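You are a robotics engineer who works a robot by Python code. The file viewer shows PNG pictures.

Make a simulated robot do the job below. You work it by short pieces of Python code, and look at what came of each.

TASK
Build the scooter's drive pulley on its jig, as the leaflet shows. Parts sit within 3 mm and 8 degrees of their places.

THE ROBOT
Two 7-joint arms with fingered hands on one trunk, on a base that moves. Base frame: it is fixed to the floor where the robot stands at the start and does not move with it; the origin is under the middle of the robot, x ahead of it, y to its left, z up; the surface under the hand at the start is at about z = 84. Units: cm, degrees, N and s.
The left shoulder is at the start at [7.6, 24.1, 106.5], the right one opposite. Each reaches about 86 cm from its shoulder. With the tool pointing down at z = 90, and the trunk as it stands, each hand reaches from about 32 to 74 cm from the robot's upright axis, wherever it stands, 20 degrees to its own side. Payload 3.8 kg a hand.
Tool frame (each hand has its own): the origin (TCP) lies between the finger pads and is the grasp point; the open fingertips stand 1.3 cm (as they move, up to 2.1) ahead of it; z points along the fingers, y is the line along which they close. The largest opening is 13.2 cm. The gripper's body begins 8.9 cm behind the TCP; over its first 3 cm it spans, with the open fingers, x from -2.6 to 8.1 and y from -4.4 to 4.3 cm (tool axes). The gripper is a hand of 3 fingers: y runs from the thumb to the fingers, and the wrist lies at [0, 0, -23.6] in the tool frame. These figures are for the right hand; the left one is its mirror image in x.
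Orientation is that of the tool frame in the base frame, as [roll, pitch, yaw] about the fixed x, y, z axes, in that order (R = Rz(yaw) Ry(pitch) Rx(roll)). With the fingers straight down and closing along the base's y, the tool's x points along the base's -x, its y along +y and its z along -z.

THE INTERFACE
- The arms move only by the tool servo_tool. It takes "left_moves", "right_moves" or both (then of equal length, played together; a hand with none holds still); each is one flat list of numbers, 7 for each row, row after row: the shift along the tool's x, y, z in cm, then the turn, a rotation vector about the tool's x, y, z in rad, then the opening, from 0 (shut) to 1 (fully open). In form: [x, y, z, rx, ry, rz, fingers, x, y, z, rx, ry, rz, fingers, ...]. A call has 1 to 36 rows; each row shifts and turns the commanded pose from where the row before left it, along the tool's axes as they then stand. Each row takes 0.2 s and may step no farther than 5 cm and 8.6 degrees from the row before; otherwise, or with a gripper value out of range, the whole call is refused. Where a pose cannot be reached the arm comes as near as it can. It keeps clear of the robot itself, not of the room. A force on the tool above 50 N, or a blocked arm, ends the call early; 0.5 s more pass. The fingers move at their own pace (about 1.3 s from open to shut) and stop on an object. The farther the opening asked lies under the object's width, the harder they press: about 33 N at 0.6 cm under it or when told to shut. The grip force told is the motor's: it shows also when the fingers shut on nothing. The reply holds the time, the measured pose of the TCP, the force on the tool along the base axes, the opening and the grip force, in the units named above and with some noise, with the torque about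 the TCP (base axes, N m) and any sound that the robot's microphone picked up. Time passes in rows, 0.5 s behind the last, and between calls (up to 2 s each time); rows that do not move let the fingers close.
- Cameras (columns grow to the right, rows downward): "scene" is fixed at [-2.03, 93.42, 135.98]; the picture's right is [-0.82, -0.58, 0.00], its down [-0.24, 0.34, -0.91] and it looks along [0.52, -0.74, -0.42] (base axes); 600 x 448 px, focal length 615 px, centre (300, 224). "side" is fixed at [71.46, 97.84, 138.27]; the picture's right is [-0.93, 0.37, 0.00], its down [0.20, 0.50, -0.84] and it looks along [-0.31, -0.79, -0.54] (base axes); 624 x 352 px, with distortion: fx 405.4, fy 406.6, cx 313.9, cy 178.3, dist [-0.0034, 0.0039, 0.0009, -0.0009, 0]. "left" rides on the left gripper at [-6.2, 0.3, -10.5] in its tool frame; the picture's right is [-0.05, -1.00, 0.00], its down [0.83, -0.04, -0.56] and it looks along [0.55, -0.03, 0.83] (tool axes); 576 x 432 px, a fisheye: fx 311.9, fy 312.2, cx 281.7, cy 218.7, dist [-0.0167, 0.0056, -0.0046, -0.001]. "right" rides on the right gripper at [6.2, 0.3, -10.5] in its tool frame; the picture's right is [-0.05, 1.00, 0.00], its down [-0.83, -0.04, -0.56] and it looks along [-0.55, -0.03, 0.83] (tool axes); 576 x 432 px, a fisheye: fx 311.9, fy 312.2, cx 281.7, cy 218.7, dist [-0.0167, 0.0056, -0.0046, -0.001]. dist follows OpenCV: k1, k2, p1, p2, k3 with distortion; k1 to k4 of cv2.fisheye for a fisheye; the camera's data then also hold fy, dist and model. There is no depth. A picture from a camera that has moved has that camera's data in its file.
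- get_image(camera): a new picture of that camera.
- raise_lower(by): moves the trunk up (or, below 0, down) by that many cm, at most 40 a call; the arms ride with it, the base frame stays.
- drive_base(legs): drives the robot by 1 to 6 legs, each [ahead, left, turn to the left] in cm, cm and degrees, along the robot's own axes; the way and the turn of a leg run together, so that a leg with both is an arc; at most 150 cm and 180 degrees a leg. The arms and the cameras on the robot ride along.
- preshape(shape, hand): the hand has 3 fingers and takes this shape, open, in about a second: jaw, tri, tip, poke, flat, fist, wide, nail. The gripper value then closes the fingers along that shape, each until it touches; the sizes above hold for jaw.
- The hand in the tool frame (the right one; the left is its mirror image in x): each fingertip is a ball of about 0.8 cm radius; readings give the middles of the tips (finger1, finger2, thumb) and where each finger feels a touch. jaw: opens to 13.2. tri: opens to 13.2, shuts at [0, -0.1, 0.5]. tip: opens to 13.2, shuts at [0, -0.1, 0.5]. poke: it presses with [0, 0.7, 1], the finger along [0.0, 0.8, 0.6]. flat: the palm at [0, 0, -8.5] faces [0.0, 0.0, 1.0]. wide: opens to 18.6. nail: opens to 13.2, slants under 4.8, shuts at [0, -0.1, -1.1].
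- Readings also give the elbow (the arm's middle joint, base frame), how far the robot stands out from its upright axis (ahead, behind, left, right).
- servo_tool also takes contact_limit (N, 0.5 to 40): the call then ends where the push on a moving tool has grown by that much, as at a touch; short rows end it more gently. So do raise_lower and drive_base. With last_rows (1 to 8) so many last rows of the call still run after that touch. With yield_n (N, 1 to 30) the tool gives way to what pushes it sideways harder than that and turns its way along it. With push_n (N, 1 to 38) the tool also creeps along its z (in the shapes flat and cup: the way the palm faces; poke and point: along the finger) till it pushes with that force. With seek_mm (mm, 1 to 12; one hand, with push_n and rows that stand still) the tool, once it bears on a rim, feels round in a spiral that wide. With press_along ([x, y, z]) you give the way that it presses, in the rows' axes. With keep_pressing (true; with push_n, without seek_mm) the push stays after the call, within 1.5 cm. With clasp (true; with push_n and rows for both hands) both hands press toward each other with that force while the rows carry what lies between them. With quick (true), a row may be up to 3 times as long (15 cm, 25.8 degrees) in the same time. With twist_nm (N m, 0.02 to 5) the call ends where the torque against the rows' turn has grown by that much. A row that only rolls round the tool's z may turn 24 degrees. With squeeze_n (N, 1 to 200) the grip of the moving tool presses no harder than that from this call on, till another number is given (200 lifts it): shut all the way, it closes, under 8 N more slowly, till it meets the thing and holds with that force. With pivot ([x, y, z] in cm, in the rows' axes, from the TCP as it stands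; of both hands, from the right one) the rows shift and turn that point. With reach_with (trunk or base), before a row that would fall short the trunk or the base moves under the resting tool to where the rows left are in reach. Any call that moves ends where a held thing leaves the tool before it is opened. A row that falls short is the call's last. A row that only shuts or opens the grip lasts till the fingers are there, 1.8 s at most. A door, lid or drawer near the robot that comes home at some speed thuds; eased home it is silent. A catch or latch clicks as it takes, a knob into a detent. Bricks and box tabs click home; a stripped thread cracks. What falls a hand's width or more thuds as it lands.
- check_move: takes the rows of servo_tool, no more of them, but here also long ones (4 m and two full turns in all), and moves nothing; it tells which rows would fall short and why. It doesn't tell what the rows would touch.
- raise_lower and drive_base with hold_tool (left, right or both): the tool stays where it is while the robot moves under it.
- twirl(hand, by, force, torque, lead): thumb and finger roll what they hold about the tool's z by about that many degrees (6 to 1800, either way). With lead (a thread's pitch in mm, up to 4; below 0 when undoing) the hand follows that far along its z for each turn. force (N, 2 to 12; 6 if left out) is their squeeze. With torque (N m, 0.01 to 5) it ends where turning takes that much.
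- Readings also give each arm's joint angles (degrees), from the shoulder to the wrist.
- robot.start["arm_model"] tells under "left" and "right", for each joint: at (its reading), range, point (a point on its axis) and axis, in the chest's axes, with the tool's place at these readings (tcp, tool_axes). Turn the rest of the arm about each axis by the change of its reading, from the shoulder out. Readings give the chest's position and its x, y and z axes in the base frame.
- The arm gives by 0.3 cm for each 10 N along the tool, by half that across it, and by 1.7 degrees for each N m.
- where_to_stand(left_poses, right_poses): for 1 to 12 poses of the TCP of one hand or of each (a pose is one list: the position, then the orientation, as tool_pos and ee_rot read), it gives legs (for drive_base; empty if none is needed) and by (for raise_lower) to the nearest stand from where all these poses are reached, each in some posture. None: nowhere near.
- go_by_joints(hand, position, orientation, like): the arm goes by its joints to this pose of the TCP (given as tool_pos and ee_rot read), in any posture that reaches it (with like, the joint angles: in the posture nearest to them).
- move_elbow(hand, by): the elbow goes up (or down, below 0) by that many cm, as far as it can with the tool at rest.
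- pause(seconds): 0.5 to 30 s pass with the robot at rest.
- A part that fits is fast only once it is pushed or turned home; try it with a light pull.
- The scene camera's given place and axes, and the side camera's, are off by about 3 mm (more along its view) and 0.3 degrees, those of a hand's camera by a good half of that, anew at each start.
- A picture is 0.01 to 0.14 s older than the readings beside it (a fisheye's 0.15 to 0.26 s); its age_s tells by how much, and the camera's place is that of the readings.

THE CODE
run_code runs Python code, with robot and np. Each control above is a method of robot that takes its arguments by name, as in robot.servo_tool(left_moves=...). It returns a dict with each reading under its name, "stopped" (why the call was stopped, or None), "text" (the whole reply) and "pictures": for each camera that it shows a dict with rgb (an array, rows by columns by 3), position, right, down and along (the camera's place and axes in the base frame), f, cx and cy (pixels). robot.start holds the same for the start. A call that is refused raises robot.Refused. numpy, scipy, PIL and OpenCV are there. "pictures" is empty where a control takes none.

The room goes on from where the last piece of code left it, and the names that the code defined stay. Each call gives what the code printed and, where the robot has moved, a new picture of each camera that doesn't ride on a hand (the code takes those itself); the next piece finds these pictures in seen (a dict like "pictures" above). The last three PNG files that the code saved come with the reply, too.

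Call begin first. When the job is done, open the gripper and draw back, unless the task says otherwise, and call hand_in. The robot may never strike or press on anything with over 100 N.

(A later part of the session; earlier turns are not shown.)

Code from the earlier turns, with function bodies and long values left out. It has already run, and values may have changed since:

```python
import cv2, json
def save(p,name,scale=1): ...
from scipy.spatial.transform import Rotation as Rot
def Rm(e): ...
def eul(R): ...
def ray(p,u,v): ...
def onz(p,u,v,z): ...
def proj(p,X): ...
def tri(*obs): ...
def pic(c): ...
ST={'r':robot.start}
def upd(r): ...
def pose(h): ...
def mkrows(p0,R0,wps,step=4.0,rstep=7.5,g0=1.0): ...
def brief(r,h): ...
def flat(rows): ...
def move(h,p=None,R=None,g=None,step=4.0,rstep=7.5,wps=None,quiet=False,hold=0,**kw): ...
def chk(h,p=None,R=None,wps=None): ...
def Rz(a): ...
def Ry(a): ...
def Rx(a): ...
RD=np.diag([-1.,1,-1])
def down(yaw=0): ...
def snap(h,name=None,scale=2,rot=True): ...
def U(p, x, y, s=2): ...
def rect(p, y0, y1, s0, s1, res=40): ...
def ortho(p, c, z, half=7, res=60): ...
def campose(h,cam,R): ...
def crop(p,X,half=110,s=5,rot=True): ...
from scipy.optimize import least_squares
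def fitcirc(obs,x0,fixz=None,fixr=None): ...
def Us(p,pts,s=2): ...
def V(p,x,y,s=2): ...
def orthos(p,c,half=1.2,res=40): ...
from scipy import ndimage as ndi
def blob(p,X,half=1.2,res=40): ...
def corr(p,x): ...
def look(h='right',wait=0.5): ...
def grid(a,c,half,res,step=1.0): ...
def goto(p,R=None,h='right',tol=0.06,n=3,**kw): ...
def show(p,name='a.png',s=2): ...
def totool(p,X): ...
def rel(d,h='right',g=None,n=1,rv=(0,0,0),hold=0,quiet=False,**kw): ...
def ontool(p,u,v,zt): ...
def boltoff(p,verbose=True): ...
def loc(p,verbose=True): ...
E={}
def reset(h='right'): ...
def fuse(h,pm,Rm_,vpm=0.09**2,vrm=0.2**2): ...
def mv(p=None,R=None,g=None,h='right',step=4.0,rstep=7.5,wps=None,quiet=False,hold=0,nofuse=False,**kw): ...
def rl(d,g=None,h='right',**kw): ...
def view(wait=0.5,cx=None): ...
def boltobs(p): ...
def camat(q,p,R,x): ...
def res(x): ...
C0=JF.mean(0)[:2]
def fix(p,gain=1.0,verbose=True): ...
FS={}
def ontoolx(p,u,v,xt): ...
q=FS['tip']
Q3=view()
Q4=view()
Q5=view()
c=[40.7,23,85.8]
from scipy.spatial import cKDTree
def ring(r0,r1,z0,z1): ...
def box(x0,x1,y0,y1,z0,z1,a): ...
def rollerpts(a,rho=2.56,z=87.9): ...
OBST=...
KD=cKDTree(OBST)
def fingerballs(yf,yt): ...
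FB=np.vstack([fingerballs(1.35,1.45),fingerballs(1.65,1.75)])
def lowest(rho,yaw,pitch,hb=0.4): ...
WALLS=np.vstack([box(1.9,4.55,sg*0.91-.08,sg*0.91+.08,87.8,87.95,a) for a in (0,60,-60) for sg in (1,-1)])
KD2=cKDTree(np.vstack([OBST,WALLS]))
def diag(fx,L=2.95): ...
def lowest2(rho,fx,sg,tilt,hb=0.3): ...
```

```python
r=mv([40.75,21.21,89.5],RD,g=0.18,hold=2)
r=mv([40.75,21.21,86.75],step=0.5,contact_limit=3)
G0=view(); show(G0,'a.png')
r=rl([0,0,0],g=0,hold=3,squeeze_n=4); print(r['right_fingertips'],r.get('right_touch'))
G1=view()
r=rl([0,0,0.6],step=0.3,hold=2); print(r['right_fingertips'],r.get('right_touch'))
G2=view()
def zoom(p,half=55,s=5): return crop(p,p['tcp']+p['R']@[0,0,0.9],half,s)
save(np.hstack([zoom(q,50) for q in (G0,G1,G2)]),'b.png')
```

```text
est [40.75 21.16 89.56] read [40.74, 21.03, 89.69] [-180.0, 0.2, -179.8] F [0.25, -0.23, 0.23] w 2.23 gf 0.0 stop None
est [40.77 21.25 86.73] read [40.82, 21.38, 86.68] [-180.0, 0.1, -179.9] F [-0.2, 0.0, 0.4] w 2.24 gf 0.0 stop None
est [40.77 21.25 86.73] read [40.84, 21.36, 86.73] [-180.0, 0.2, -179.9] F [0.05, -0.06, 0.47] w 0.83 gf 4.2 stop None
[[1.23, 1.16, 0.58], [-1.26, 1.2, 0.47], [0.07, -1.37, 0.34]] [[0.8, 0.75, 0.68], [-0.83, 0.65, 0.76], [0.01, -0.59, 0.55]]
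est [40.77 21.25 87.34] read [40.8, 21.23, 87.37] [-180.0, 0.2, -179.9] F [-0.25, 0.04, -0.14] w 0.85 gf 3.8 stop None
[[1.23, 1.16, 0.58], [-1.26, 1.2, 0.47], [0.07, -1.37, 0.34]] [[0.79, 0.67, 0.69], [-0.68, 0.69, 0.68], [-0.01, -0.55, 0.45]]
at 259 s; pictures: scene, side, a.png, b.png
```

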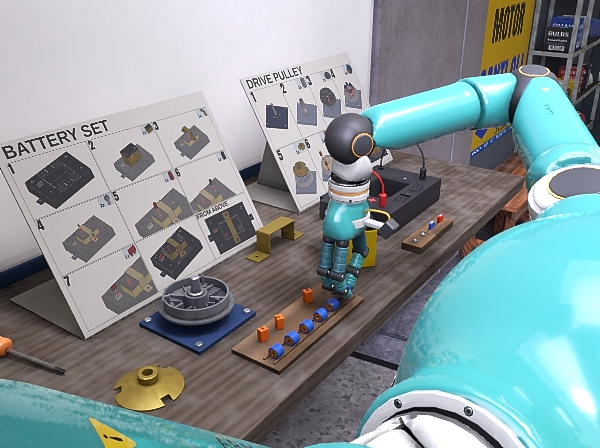

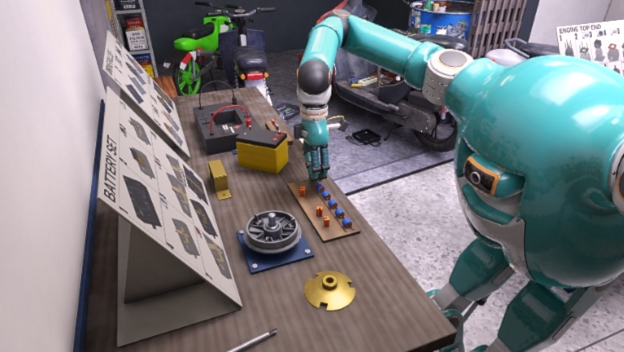

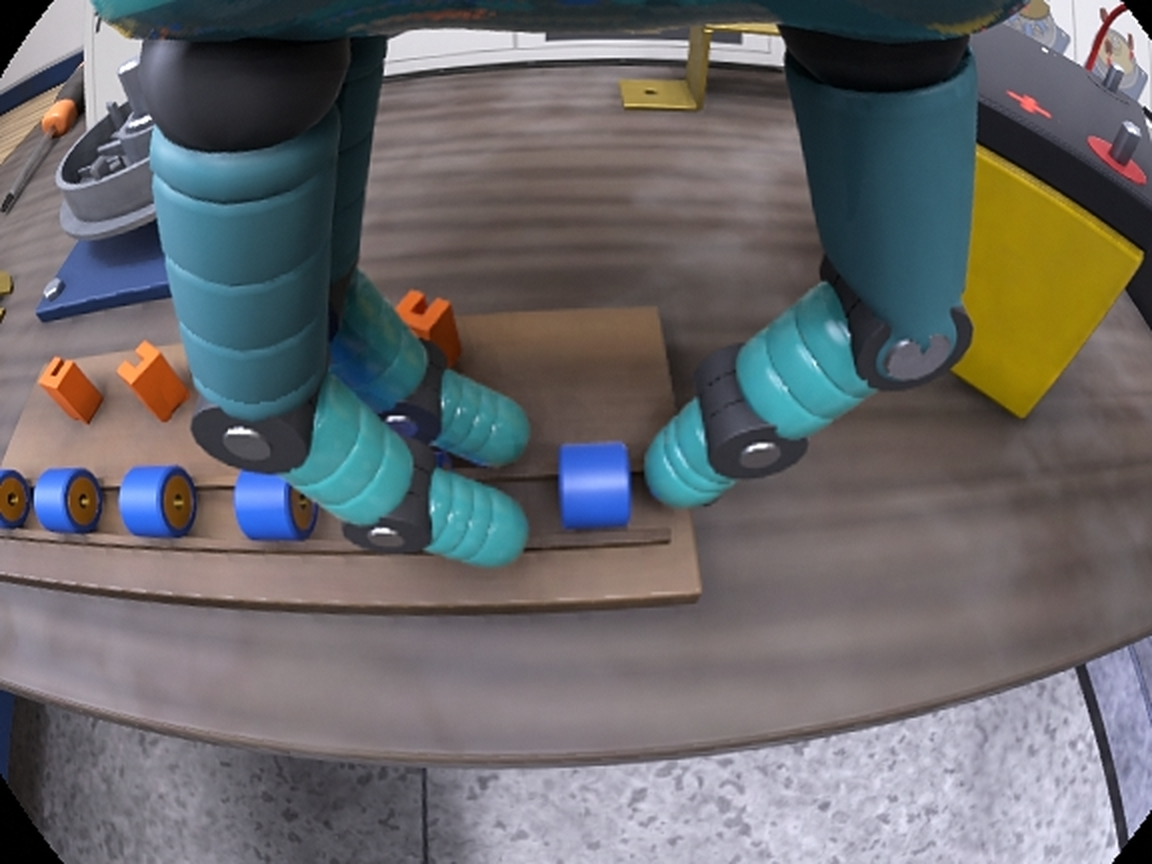

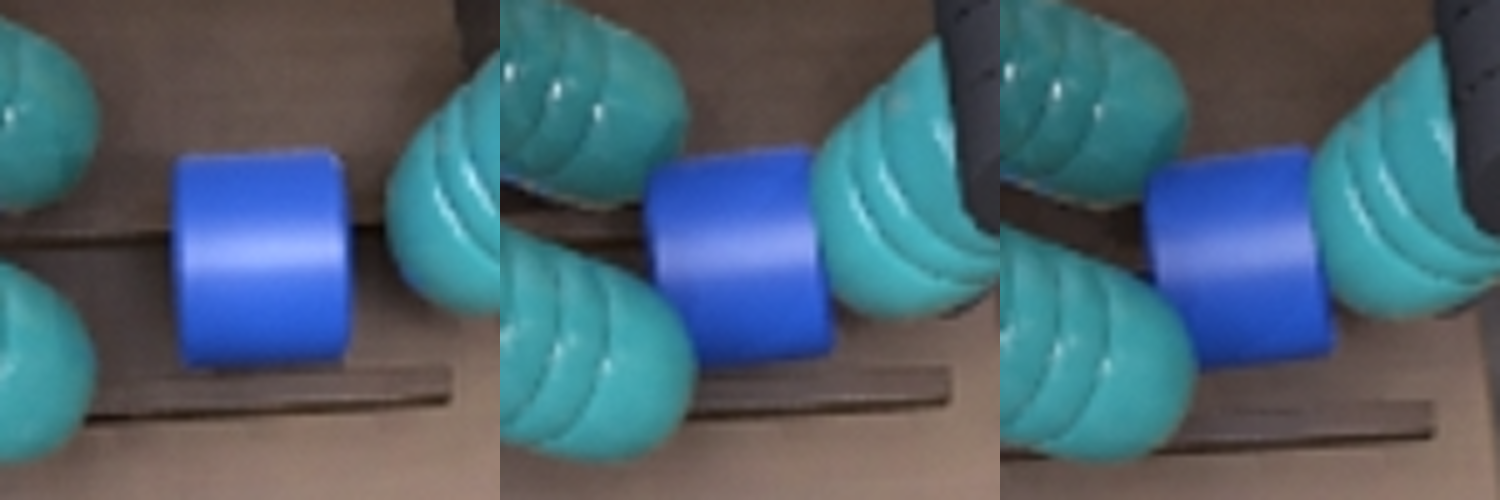

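```python
def up(p,X,half=45,s=5):
    u,v=proj(p,X)[0]; u0=int(round(u))-half; v0=int(round(v))-half
    a=cv2.resize(p['rgb'][v0:v0+2*half,u0:u0+2*half],None,fx=s,fy=s,interpolation=cv2.INTER_CUBIC)
    return a,(lambda xy:(np.asarray(xy)+0.5)/s-0.5+[u0,v0]),(lambda uv:(np.asarray(uv)-[u0,v0]+0.5)*s-0.5)
def cylpts(c,ax,Rr=0.85,Lr=1.4,ch=0.07):
    ax=ax/np.linalg.norm(ax); e1=np.cross(ax,[0,0,1.]); e1/=np.linalg.norm(e1); e2=np.cross(ax,e1)
    t=np.linspace(0,2*np.pi,72,endpoint=False)[:,None]; ci=np.cos(t)*e1+np.sin(t)*e2
    return np.vstack([c+sg*ax*l+ci*r_ for sg in (1,-1) for l,r_ in ((Lr/2,Rr-ch),(Lr/2-ch,Rr))])
from scipy.spatial import ConvexHull
def hulldist(uv,pts):
    h=ConvexHull(uv); return (pts@h.equations[:,:2].T+h.equations[:,2]).max(1),h
def blueedge(p,X):
    a,toimg,tocrop=up(p,X); f=cv2.GaussianBlur(a.astype(np.float32),(0,0),2)
    R_,G_,B_=f[...,0],f[...,1],f[...,2]
    bl=B_-np.maximum(R_,G_); teal=(G_-R_>22)&(B_-G_<25)
    m=bl>30; lab,n=ndi.label(m); cc=tocrop(proj(p,X)[0]).astype(int); 
    k=lab[cc[1],cc[0]]
    if k==0: k=np.argmax(np.bincount(lab.ravel())[1:])+1
    m=ndi.binary_fill_holes(lab==k)
    # half-level threshold
    inner=ndi.binary_erosion(m,iterations=6); _,idx=ndi.distance_transform_edt(~inner,return_indices=True)
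    m=ndi.binary_dilation(m,iterations=3)&(bl>0.5*(bl[idx[0],idx[1]]-10)); m=ndi.binary_fill_holes(m)
    cs,_=cv2.findContours(m.astype(np.uint8),cv2.RETR_EXTERNAL,cv2.CHAIN_APPROX_NONE); c=max(cs,key=len)[:,0]
    teal=ndi.binary_opening(teal,iterations=3); dt=ndi.distance_transform_edt(~teal) if teal.any() else np.full(m.shape,99.)
    c=c[dt[c[:,1],c[:,0]]>13][::3]
    return toimg(c),a,tocrop
RD_=[0.85,1.4]
def fitroller(p,c0=(0,0.03,0.95),free=False,zs=0.08):
    W=lambda t:p['tcp']+p['R']@np.array(t)
    pts,a,tocrop=blueedge(p,W(c0))
    def model(x): return proj(p,cylpts(W(x[:3]),p['R']@np.array([np.tan(x[3]),1,np.tan(x[4])]),*(x[5:7] if free else RD_)))
    def res(x): return np.r_[hulldist(model(x),pts)[0],(x[2]-c0[2])/zs*3,x[3]/0.1,x[4]/0.1]
    s=least_squares(res,np.r_[c0,0,0,RD_] if free else np.r_[c0,0,0],loss='soft_l1',f_scale=0.5,diff_step=None,x_scale=0.1)
    uv=model(s.x); _,h=hulldist(uv,pts); a=a.copy()
    cv2.polylines(a,[tocrop(uv[h.vertices]).round().astype(np.int32)],True,(255,255,0),1)
    for q in tocrop(pts).round().astype(int): cv2.circle(a,tuple(q.tolist()),1,(255,0,0),-1)
    x=s.x; print('roller in tool',x[:3].round(2),'yaw,tilt',np.degrees(x[3:5]).round(1),x[5:].round(2),'rms',np.sqrt(np.mean(s.fun[:-3]**2)).round(2),len(pts))
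    return x[:3],np.array([np.tan(x[3]),1,np.tan(x[4])])/np.linalg.norm([np.tan(x[3]),1,np.tan(x[4])]),a[::-1,::-1].copy()
o0=fitroller(G0,free=True,zs=0.01)
o1=fitroller(G0);o2=fitroller(G2)
save(np.hstack([o0[2],o1[2],o2[2]]),'b.png')
```

```text
roller in tool [ 0.1  -0.07  0.95] yaw,tilt [ 1.5 -3.3] [0.89 1.38] rms 0.13 244
roller in tool [ 0.29 -0.06  0.6 ] yaw,tilt [-0.  -0.3] [] rms 0.32 244
roller in tool [0.35 0.11 0.48] yaw,tilt [3.  2.1] [] rms 0.2 113
at 259 s; pictures: b.png
```

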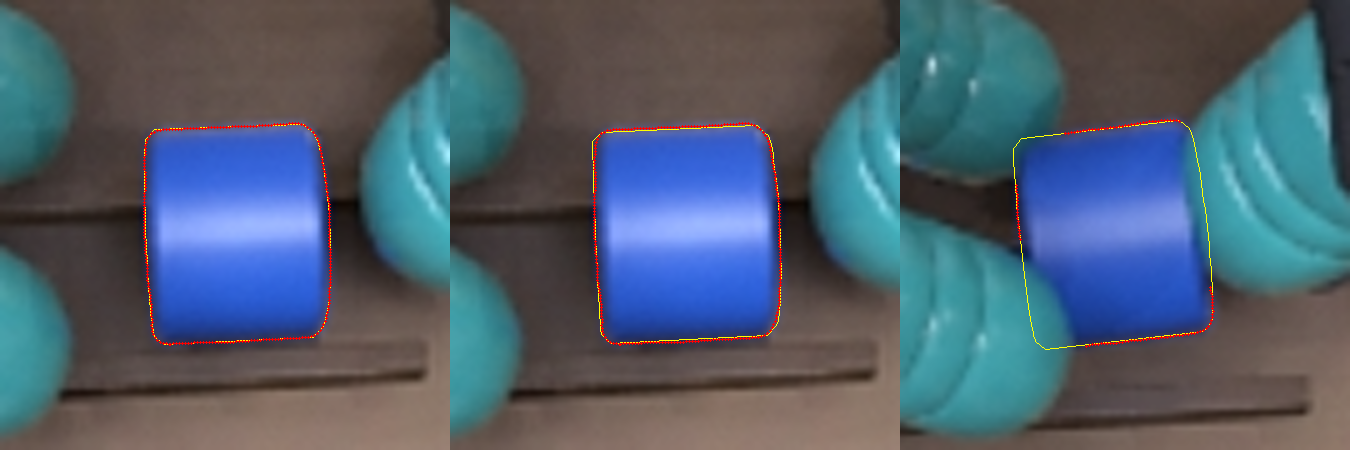

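```python
RD_=[0.895,1.39]
o2=fitroller(G2,c0=(0,0.03,1.0))
r=rl([0,0,-0.25],quiet=True)
r=rl([0,0,0],g=0.17,hold=2)
r=mv([40.75,21.21,86.75]);G3=view(); o3=fitroller(G3,c0=(0,0,1.03)); o0=fitroller(G0,c0=(0,0,1.03))
# roll so that the thumb (-y) is lower
Rr_=Rx(5)@RD
c=np.array([40.75,21.21+o3[0][1],85.72])
r=mv(c-Rr_@[0,0.03,1.0],Rr_)
G4=view(); o4=fitroller(G4,c0=(0,0,1.0))
r=rl([0,0,0],g=0,hold=3,squeeze_n=3); print(r['right_fingertips'],r.get('right_touch'))
r=rl([0,0,0.6],step=0.3,hold=2); print(r['right_fingertips'],r.get('right_touch'))
G5=view(); o5=fitroller(G5,c0=(0,0,1.0))
save(np.vstack([np.hstack([o2[2],o3[2]]),np.hstack([o4[2],o5[2]])]),'b.png')
```

```text
roller in tool [0.07 0.05 1.  ] yaw,tilt [0.6 8. ] [] rms 0.11 113
est [40.79 21.22 87.12] read [40.85, 21.12, 87.26] [-180.0, 0.2, -179.9] F [-0.15, -0.02, 0.11] w 2.2 gf 0.1 stop None
est [40.76 21.22 86.76] read [40.78, 21.27, 86.79] [-180.0, 0.1, -179.9] F [-0.2, -0.4, -0.1] w 2.2 gf 0.0 stop None
roller in tool [0.12 0.06 0.99] yaw,tilt [-2.6  6.2] [] rms 0.36 244
roller in tool [ 0.06 -0.07  1.02] yaw,tilt [ 1.4 -3.1] [] rms 0.14 244
est [40.77 21.14 86.71] read [40.85, 21.11, 86.71] [175.1, -0.1, -179.9] F [-0.4, 0.2, 1.1] w 2.21 gf 0.0 stop None
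roller in tool [0.08 0.12 1.  ] yaw,tilt [-0.4  7. ] [] rms 0.13 242
est [40.77 21.14 86.71] read [40.74, 21.07, 86.86] [175.2, 0.0, -179.9] F [-0.05, -0.05, 0.37] w 0.8 gf 2.9 stop None
[[1.17, 1.38, 0.45], [-1.2, 1.29, 0.51], [-0.02, -1.17, 0.34]] [[0.67, 0.93, 0.77], [-0.75, 0.77, 0.66], [-0.01, -0.46, 0.48]]
est [40.77 21.14 87.32] read [40.8, 21.1, 87.35] [175.2, 0.0, -179.9] F [-0.44, -0.49, -0.26] w 0.79 gf 3.0 stop None
[[1.17, 1.38, 0.45], [-1.2, 1.29, 0.51], [-0.02, -1.17, 0.34]] [[0.76, 0.94, 0.66], [-0.66, 0.87, 0.71], [0.0, -0.47, 0.48]]
roller in tool [0.1  0.21 1.  ] yaw,tilt [-1.5  9. ] [] rms 0.08 109
at 266 s; pictures: scene, side, b.png
```

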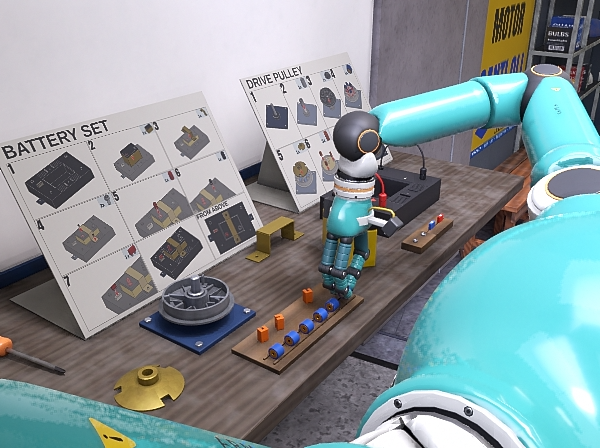

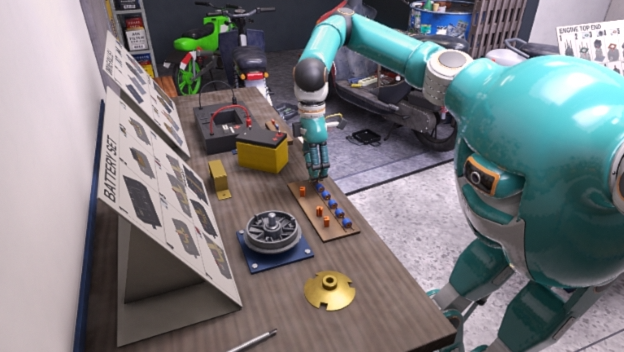

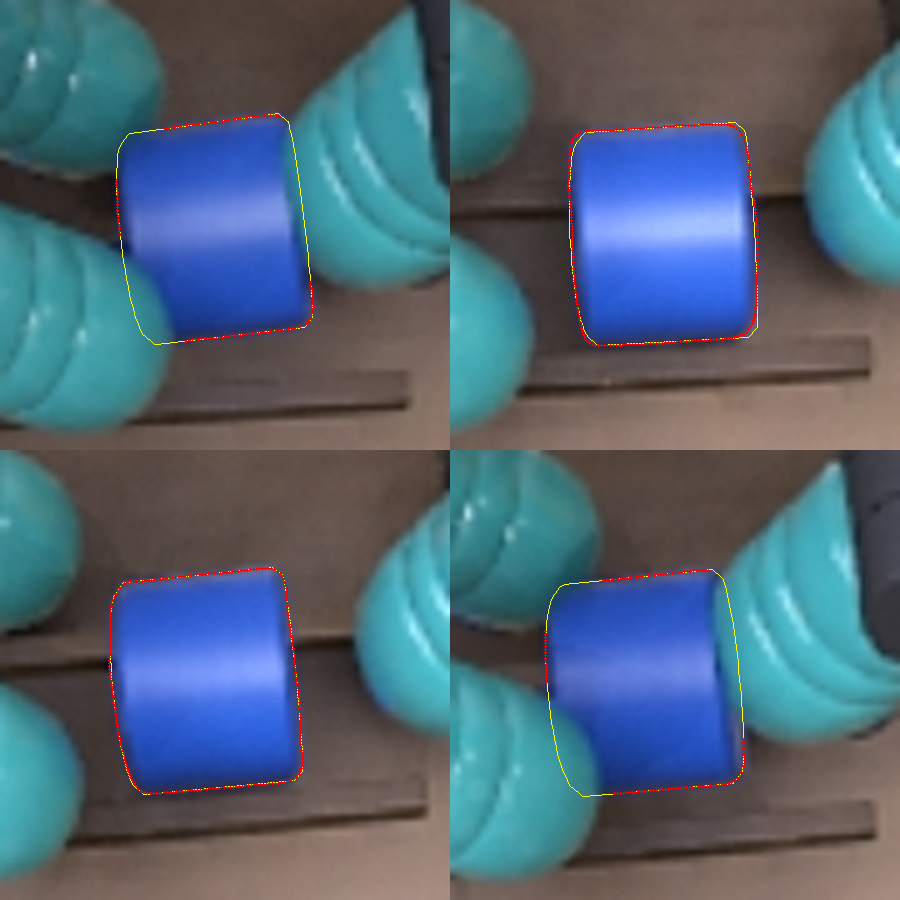

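```python
OBST=np.vstack([ring(1.2,1.7,88,88.92),ring(0.6,1.15,88.8,89.1),ring(0,0.63,89,91.7),ring(4.6,4.85,88,88.97)]+[box(3.9,4.6,-.11,.11,88,89.5,a) for a in (30,150,270)]+[rollerpts(a,2.6,88.0) for a in (60,-60)])
KD=cKDTree(OBST)
FB=np.vstack([fingerballs(1.33,1.17),fingerballs(1.8,1.9)])
def lowest(rho,yaw,pitch):
    R=Ry(pitch)@Rz(yaw)@Rx(5)@RD
    for z in np.arange(88,91,0.03):
        tcp=np.array([rho,0,z])-R@np.array([0.03,0.15,1.0])
        d,_=KD.query(tcp+FB[:,:3]@R.T)
        if (d-FB[:,3]).min()>0: return float(round(z,2))
for yaw,nm in [(180,'thumb on rib side'),(0,'fingers on rib side')]:
    print(nm)
    for pitch in (-20,-15,-10,-5,0,5):
        print(pitch,[lowest(rho,yaw,pitch) for rho in (2.6,2.75,2.9,3.05,3.2,3.35,3.5,3.65)])
```

```text
thumb on rib side
-20 [89.62, 89.59, 89.68, 89.8, 89.86, 89.92, 89.92, 89.92]
-15 [89.5, 89.47, 89.68, 89.8, 89.86, 89.92, 89.92, 89.92]
-10 [89.38, 89.53, 89.71, 89.8, 89.86, 89.89, 89.92, 89.92]
-5 [89.26, 89.59, 89.74, 89.83, 89.89, 89.89, 89.89, 89.89]
0 [89.35, 89.62, 89.74, 89.83, 89.89, 89.89, 89.89, 89.89]
5 [89.44, 89.65, 89.77, 89.86, 89.89, 89.89, 89.89, 89.89]
fingers on rib side
-20 [89.59, 89.59, 89.53, 89.5, 89.44, 89.41, 89.38, 89.29]
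-15 [89.47, 89.47, 89.44, 89.38, 89.32, 89.29, 89.26, 89.23]
-10 [89.41, 89.35, 89.32, 89.23, 89.23, 89.17, 89.14, 89.23]
-5 [89.5, 89.44, 89.38, 89.29, 89.2, 89.11, 89.17, 89.26]
0 [89.59, 89.53, 89.47, 89.38, 89.26, 89.2, 89.2, 89.29]
5 [89.68, 89.62, 89.53, 89.44, 89.32, 89.32, 89.32, 89.29]
at 266 s; pictures: none, as the robot has not moved
```

```python
HS=dict(c=C0.copy(),a=0.0)
def HW(pts,a=0,hs=None):
    hs=hs or HS; return np.atleast_2d(pts)@Rz(a+hs['a']).T+np.r_[hs['c'],0]
def circ(r_,z,n=90):
    t=np.linspace(0,2*np.pi,n); return np.c_[r_*np.cos(t),r_*np.sin(t),np.full(n,z)]
def seg(a,b,n=8): return np.linspace(a,b,n)
def hmodel():
    M=[HW(circ(4.85,88.97)),HW(circ(1.7,88.9)),HW(circ(0.45,91.7))]
    for a in range(30,360,60):
        for sg in (1,-1): M.append(HW(seg([1.95,sg*0.91,87.96],[4.5,sg*0.91,87.96]),a))
    for a in (60,180,300): M.append(HW(seg([3.9,0,89.5],[4.6,0,89.5]),a))
    return M
def overlay(p,curves,X,half=130,s=4,col=(255,255,0)):
    u,v=proj(p,X)[0]; u0=int(np.clip(round(u)-half,0,576-2*half)); v0=int(np.clip(round(v)-half,0,432-2*half))
    a=cv2.resize(p['rgb'][v0:v0+2*half,u0:u0+2*half],None,fx=s,fy=s,interpolation=cv2.INTER_CUBIC)
    for c in curves:
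        q=(proj(p,c)-[u0,v0]+0.5)*s-0.5
        for w in q: cv2.circle(a,(int(round(w[0])),int(round(w[1]))),1,col,-1)
    return a[::-1,::-1].copy()
def chanR(al):
    ccw=(al%120)==30
    return Rz(al+HS['a'])@Ry(-5)@(np.eye(3) if ccw else Rz(180))@Rx(5)@RD
def chanT(al,rc,z,rho=3.35):
    return HW([rho,0,z],al)[0]-chanR(al)@rc
rc=np.array([0.04,0.21,1.0])
R1=chanR(30)
r=mv(wps=[(E['right']['p']+[0,0,8],None,None),(chanT(30,rc,94),R1,None)],step=3)
r=mv(chanT(30,rc,91),step=1)
p=fix(view()); o=fitroller(p,c0=(0,0.2,1.0))
save(overlay(p,hmodel(),np.r_[C0,88]),'a.png')
```

```text
est [59.13 39.58 95.01] read [59.12, 39.53, 95.04] [174.8, 4.8, -150.2] F [-0.1, 0.2, -0.6] w 0.69 gf 3.1 stop None
est [59.12 39.56 95.04] read [59.11, 39.52, 95.04] [175.0, 4.9, -150.2] F [-0.3, 0.7, -0.1] w 0.0 gf 3.2 stop stopped in row 1 (right hand): the held thing left the tool; the commanded pose is now the
bolts seen off by [[0.09, -0.05], [0.06, -0.05]]
roller in tool [ 2.67 -1.58  1.  ] yaw,tilt [ 3.  19.1] [] rms 1.88 79
at 270 s; pictures: scene, side, a.png
```

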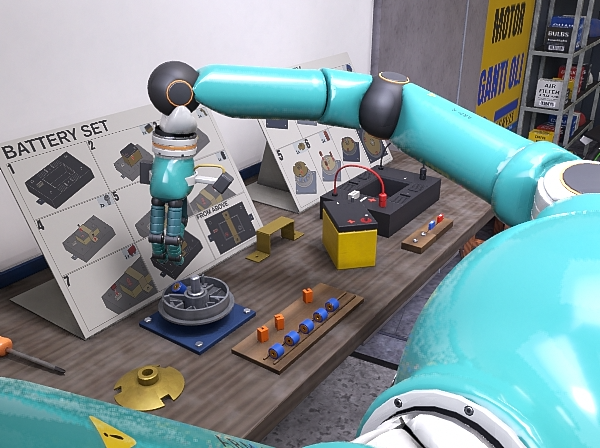

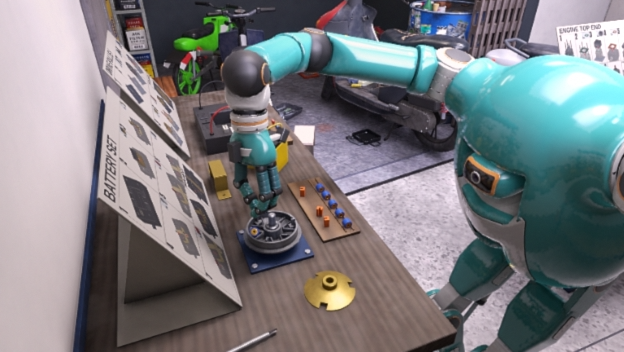

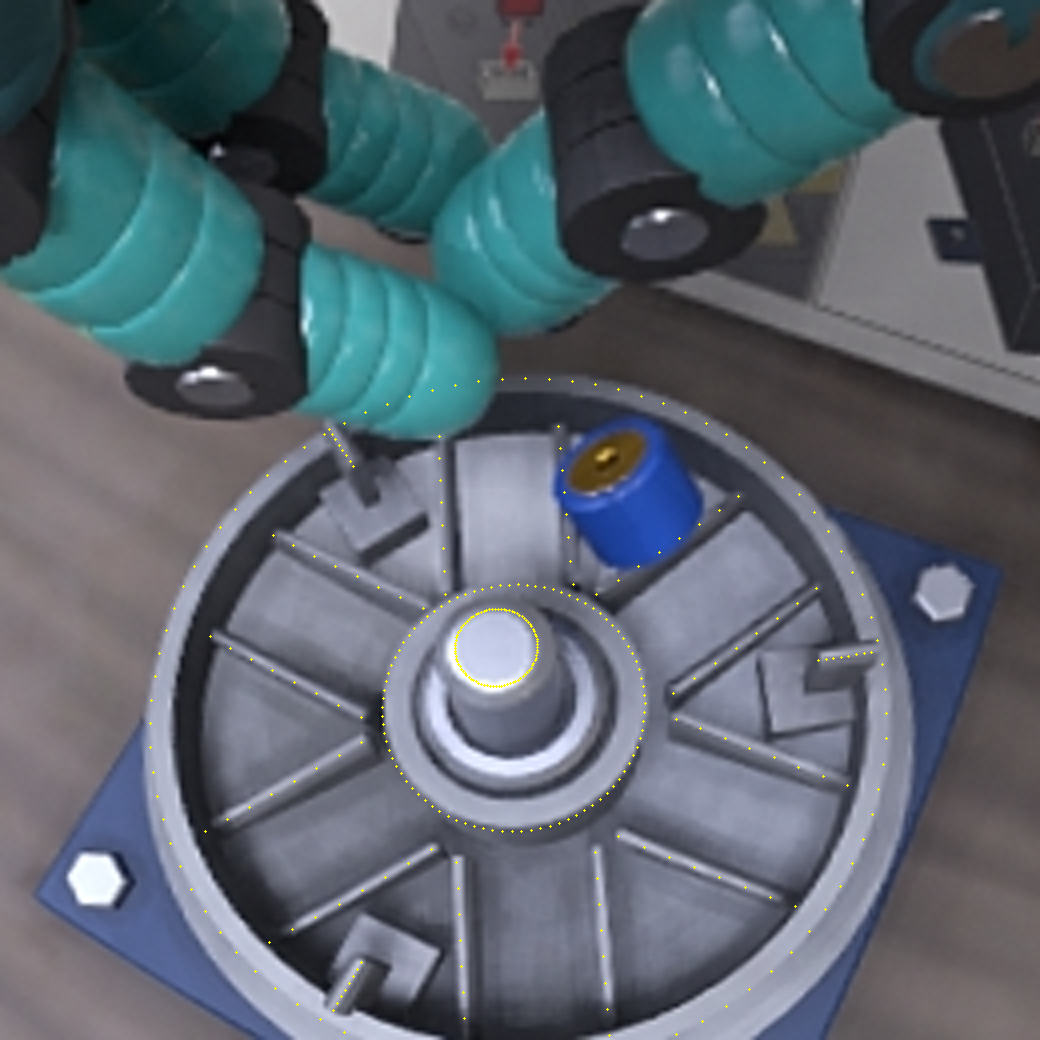

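```python
reset_=fix(view())
r=rl([0,0,0],g=0.6,hold=1)
X=np.r_[C0+[3.4,0],88.3]
Z=[]
for yaw,pit in [(0,0),(90,-15),(-90,-15),(-179,-5)]:
    R=Rz(yaw)@Ry(pit)@RD
    r=mv(np.r_[X[:2],94]+Rz(yaw)@[-2,0,0],R,quiet=True); Z.append(fix(view()))
save(np.vstack([np.hstack([crop(q,X,55,5) for q in Z[:2]]),np.hstack([crop(q,X,55,5) for q in Z[2:]])]),'a.png')
```

```text
bolts seen off by [[0.02, -0.02], [-0.01, 0.0]]
est [59.04 39.62 95.04] read [59.12, 39.52, 95.02] [174.9, 4.9, -150.1] F [-0.2, 0.03, 0.19] w 7.89 gf 0.1 stop None
bolts seen off by [[-0.02, -0.02], [-0.01, -0.05]]
bolts seen off by [[-0.07, 0.05], [-0.07, 0.05]]
bolts seen off by [[-0.15, 0.09], [-0.07, 0.04], [-0.06, -0.05]]
bolts seen off by [[-0.05, 0.06], [-0.02, 0.02], [-0.01, -0.0]]
at 280 s; pictures: scene, side, a.png
```

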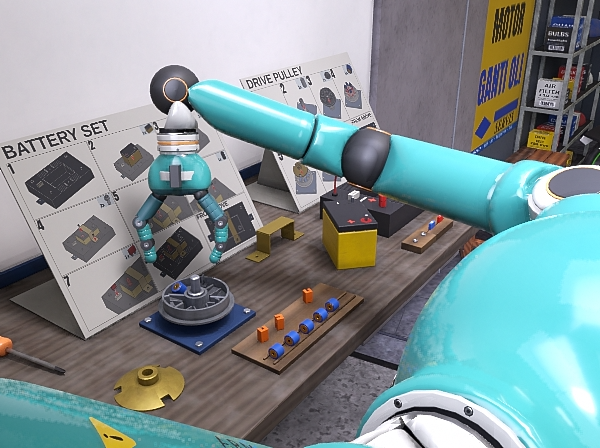

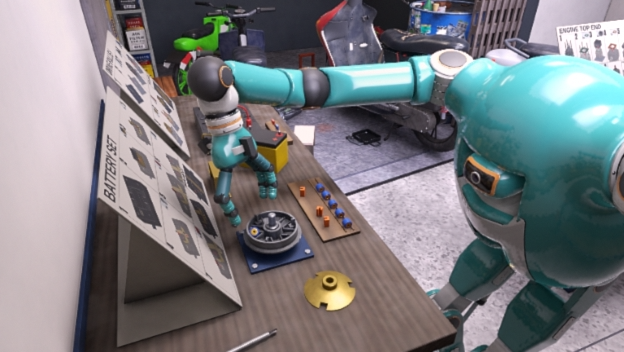

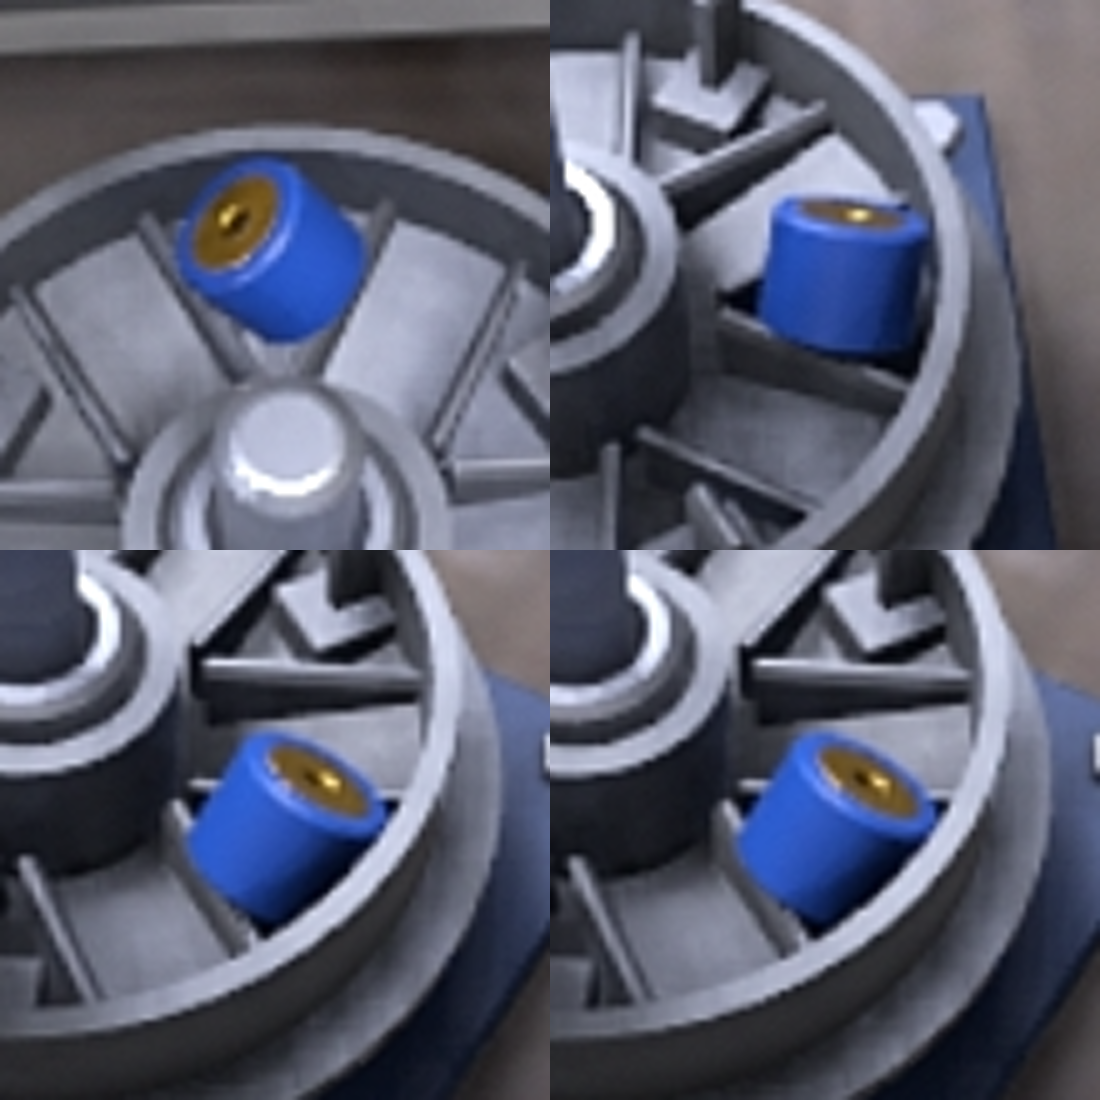

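```python
print(ST['r']['right_tool_pos'],ST['r']['right_ee_rot'],ST['r']['right_joint angles'],E['right']['p'],eul(E['right']['R']))
def yawof(R):
    a=np.degrees(np.arctan2(-R[0,1],R[1,1])); return a-360 if a>160 else a
_mv=mv
def mv(p=None,R=None,g=None,wps=None,h='right',**kw):
    if wps is None: wps=[(p,R,g)]
    out=[];p0=E[h]['p'];R0=E[h]['R']
    for (p1,R1,g1) in wps:
        if R1 is not None and h=='right' and abs(yawof(R1)-yawof(R0))>120:
            ym=(yawof(R1)+yawof(R0))/2
            out.append((None if p1 is None else (np.array(p1)+p0)/2,down(ym),g1))
        out.append((p1,R1,g1)); p0=p0 if p1 is None else np.array(p1,float); R0=R0 if R1 is None else R1
    r=_mv(wps=out,h=h,**kw)
    if not r['stopped'] and 'push_n' not in kw:
        pm,Rm_=pose(h); ea=np.degrees(np.linalg.norm(Rot.from_matrix(Rm_@R0.T).as_rotvec()))
        if np.linalg.norm(pm-p0)>0.6 or ea>1.5: raise RuntimeError('fell short %s %.1f'%((pm-p0).round(2),ea))
    return r
def edgeall(p,X):
    a,toimg,tocrop=up(p,X,45); f=cv2.GaussianBlur(a.astype(np.float32),(0,0),2)
    bl=f[...,2]-np.maximum(f[...,0],f[...,1]); m=bl>35; lab,n=ndi.label(m)
    cc=tocrop(proj(p,X)[0]).astype(int); sub=lab[cc[1]-50:cc[1]+50,cc[0]-50:cc[0]+50].ravel(); k=np.argmax(np.bincount(sub)[1:])+1
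    cs,_=cv2.findContours((lab==k).astype(np.uint8),cv2.RETR_EXTERNAL,cv2.CHAIN_APPROX_NONE); c=max(cs,key=len)[:,0]
    return toimg(c[::4])
def fitfree(ps,X,ax):
    ed=[edgeall(p,X) for p in ps]
    def res(x): return np.r_[np.concatenate([hulldist(proj(p,cylpts(x[:3],x[3:],*RD_)),e)[0] for p,e in zip(ps,ed)]),10*(np.linalg.norm(x[3:])-1)]
    s=least_squares(res,np.r_[X,ax],loss='cauchy',f_scale=0.6,x_scale=0.1); return s.x[:3],s.x[3:]/np.linalg.norm(s.x[3:])
c,ax=fitfree([reset_,Z[0],Z[1]],X,np.array([0,0.6,0.8])); print(c-np.r_[C0,0],ax)
save(np.hstack([overlay(q,[cylpts(c,ax,*RD_)],X,50,5) for q in (reset_,Z[0],Z[1])]),'a.png')
```

```text
[59.48, 37.04, 93.94] [-180.0, 14.9, -51.8] [105.2, 42.2, -44.2, 63.9, 89.2, -110.1, -172.2] [59.52661245 37.02333351 93.9404821 ] [-179.98126795   14.86335808  -51.58536947]
[ 3.57807780e+00 -2.68671442e-02  8.84119956e+01] [0.14568851 0.55481335 0.81911965]
at 280 s; pictures: a.png
```

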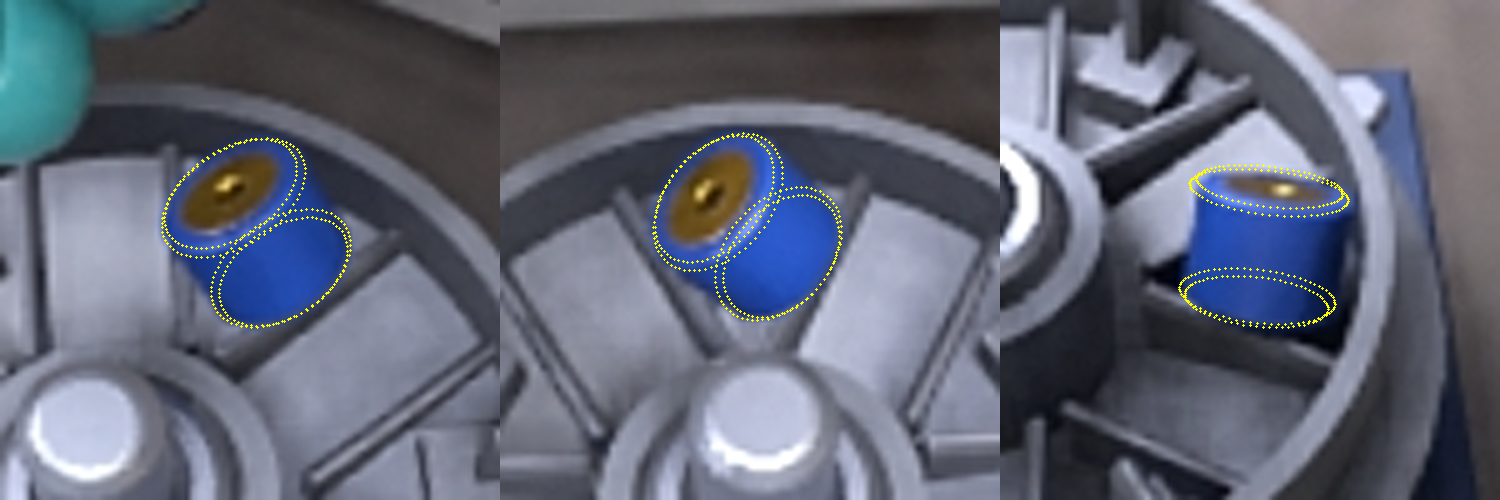

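```python
def cyld(P,c,ax):
    d=np.atleast_2d(P)-c; s_=d@ax; rr=np.linalg.norm(d-np.outer(s_,ax),axis=1)
    q=np.c_[rr-(RD_[0]-0.07),np.abs(s_)-(RD_[1]/2-0.07)]
    return np.linalg.norm(np.maximum(q,0),axis=1)+np.minimum(q.max(1),0)-0.07
HALL=np.vstack([ring(1.2,1.7,87,88.92),ring(0.6,1.15,88.8,89.1),ring(0,0.63,89,91.7),ring(4.6,4.85,87.5,88.97)]+[box(3.9,4.6,-.11,.11,88,89.5,a) for a in (60,180,300)]+[box(1.9,4.55,sg*0.91-.08,sg*0.91+.08,87.8,87.96,a) for a in range(30,360,60) for sg in (1,-1)]+[box(3.2,4.4,-.6,.6,87.8,87.96,a) for a in (60,180,300)])
KH=cKDTree(HALL)
cl=c-np.r_[C0,0]
for r_ in (3.3,3.5,3.7):
  for a in (-36,-34,-32,-30,-28):
    P=np.array([[r_*np.cos(np.radians(a)),r_*np.sin(np.radians(a)),z] for z in (88.3,88.45,88.6,88.9,89.3)])
    print(r_,a,'roller',cyld(P,cl,ax).round(2),'housing',KH.query(P)[0].round(2))
r=mv([57,40,98],down(90)); r=mv([56,42,96],Rz(20)@Rx(5)@RD,g=0.8,hold=2); print(r['right_fingertips'])
p=fix(view()); show(p)
```

```text
3.3 -36 roller [1.02 1.02 1.04 1.14 1.35] housing [0.59 0.69 0.8  1.06 1.34]
3.3 -34 roller [0.9  0.9  0.93 1.04 1.26] housing [0.69 0.77 0.88 1.12 1.34]
3.3 -32 roller [0.79 0.79 0.82 0.94 1.17] housing [0.79 0.87 0.96 1.18 1.34]
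3.3 -30 roller [0.67 0.68 0.71 0.84 1.07] housing [0.9  0.96 1.05 1.25 1.34]
3.3 -28 roller [0.56 0.56 0.6  0.75 0.98] housing [0.79 0.87 0.96 1.18 1.34]
3.5 -36 roller [1.06 1.06 1.08 1.18 1.39] housing [0.58 0.68 0.79 1.05 1.15]
3.5 -34 roller [0.94 0.94 0.97 1.07 1.29] housing [0.68 0.76 0.87 1.1  1.15]
3.5 -32 roller [0.83 0.83 0.85 0.97 1.19] housing [0.79 0.86 0.96 1.1  1.15]
3.5 -30 roller [0.71 0.71 0.74 0.87 1.1 ] housing [0.9  0.96 1.05 1.1  1.15]
3.5 -28 roller [0.59 0.59 0.62 0.77 1.  ] housing [0.79 0.86 0.96 1.1  1.15]
3.7 -36 roller [1.12 1.12 1.14 1.23 1.44] housing [0.56 0.66 0.78 0.9  0.96]
3.7 -34 roller [1.   1.   1.02 1.12 1.34] housing [0.67 0.75 0.86 0.9  0.96]
3.7 -32 roller [0.88 0.88 0.91 1.02 1.24] housing [0.78 0.86 0.9  0.9  0.96]
3.7 -30 roller [0.76 0.76 0.79 0.91 1.14] housing [0.9  0.9  0.9  0.9  0.96]
3.7 -28 roller [0.64 0.64 0.67 0.81 1.04] housing [0.78 0.86 0.9  0.9  0.96]
est [57.   39.98 98.02] read [57.02, 39.87, 98.15] [-180.0, 0.1, -90.1] F [0.3, 0.0, -0.4] w 7.92 gf 0.0 stop None
est [56.01 42.   96.01] read [56.07, 42.02, 96.04] [174.8, 0.0, -160.2] F [-0.2, 0.43, -0.03] w 10.56 gf 0.1 stop None
[[1.19, 6.02, 0.49], [-1.22, 6.06, 0.5], [0.03, -6.17, 0.37]]
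bolts seen off by [[0.03, 0.01], [0.01, 0.02], [0.03, -0.01]]
at 285 s; pictures: scene, side, a.png
```

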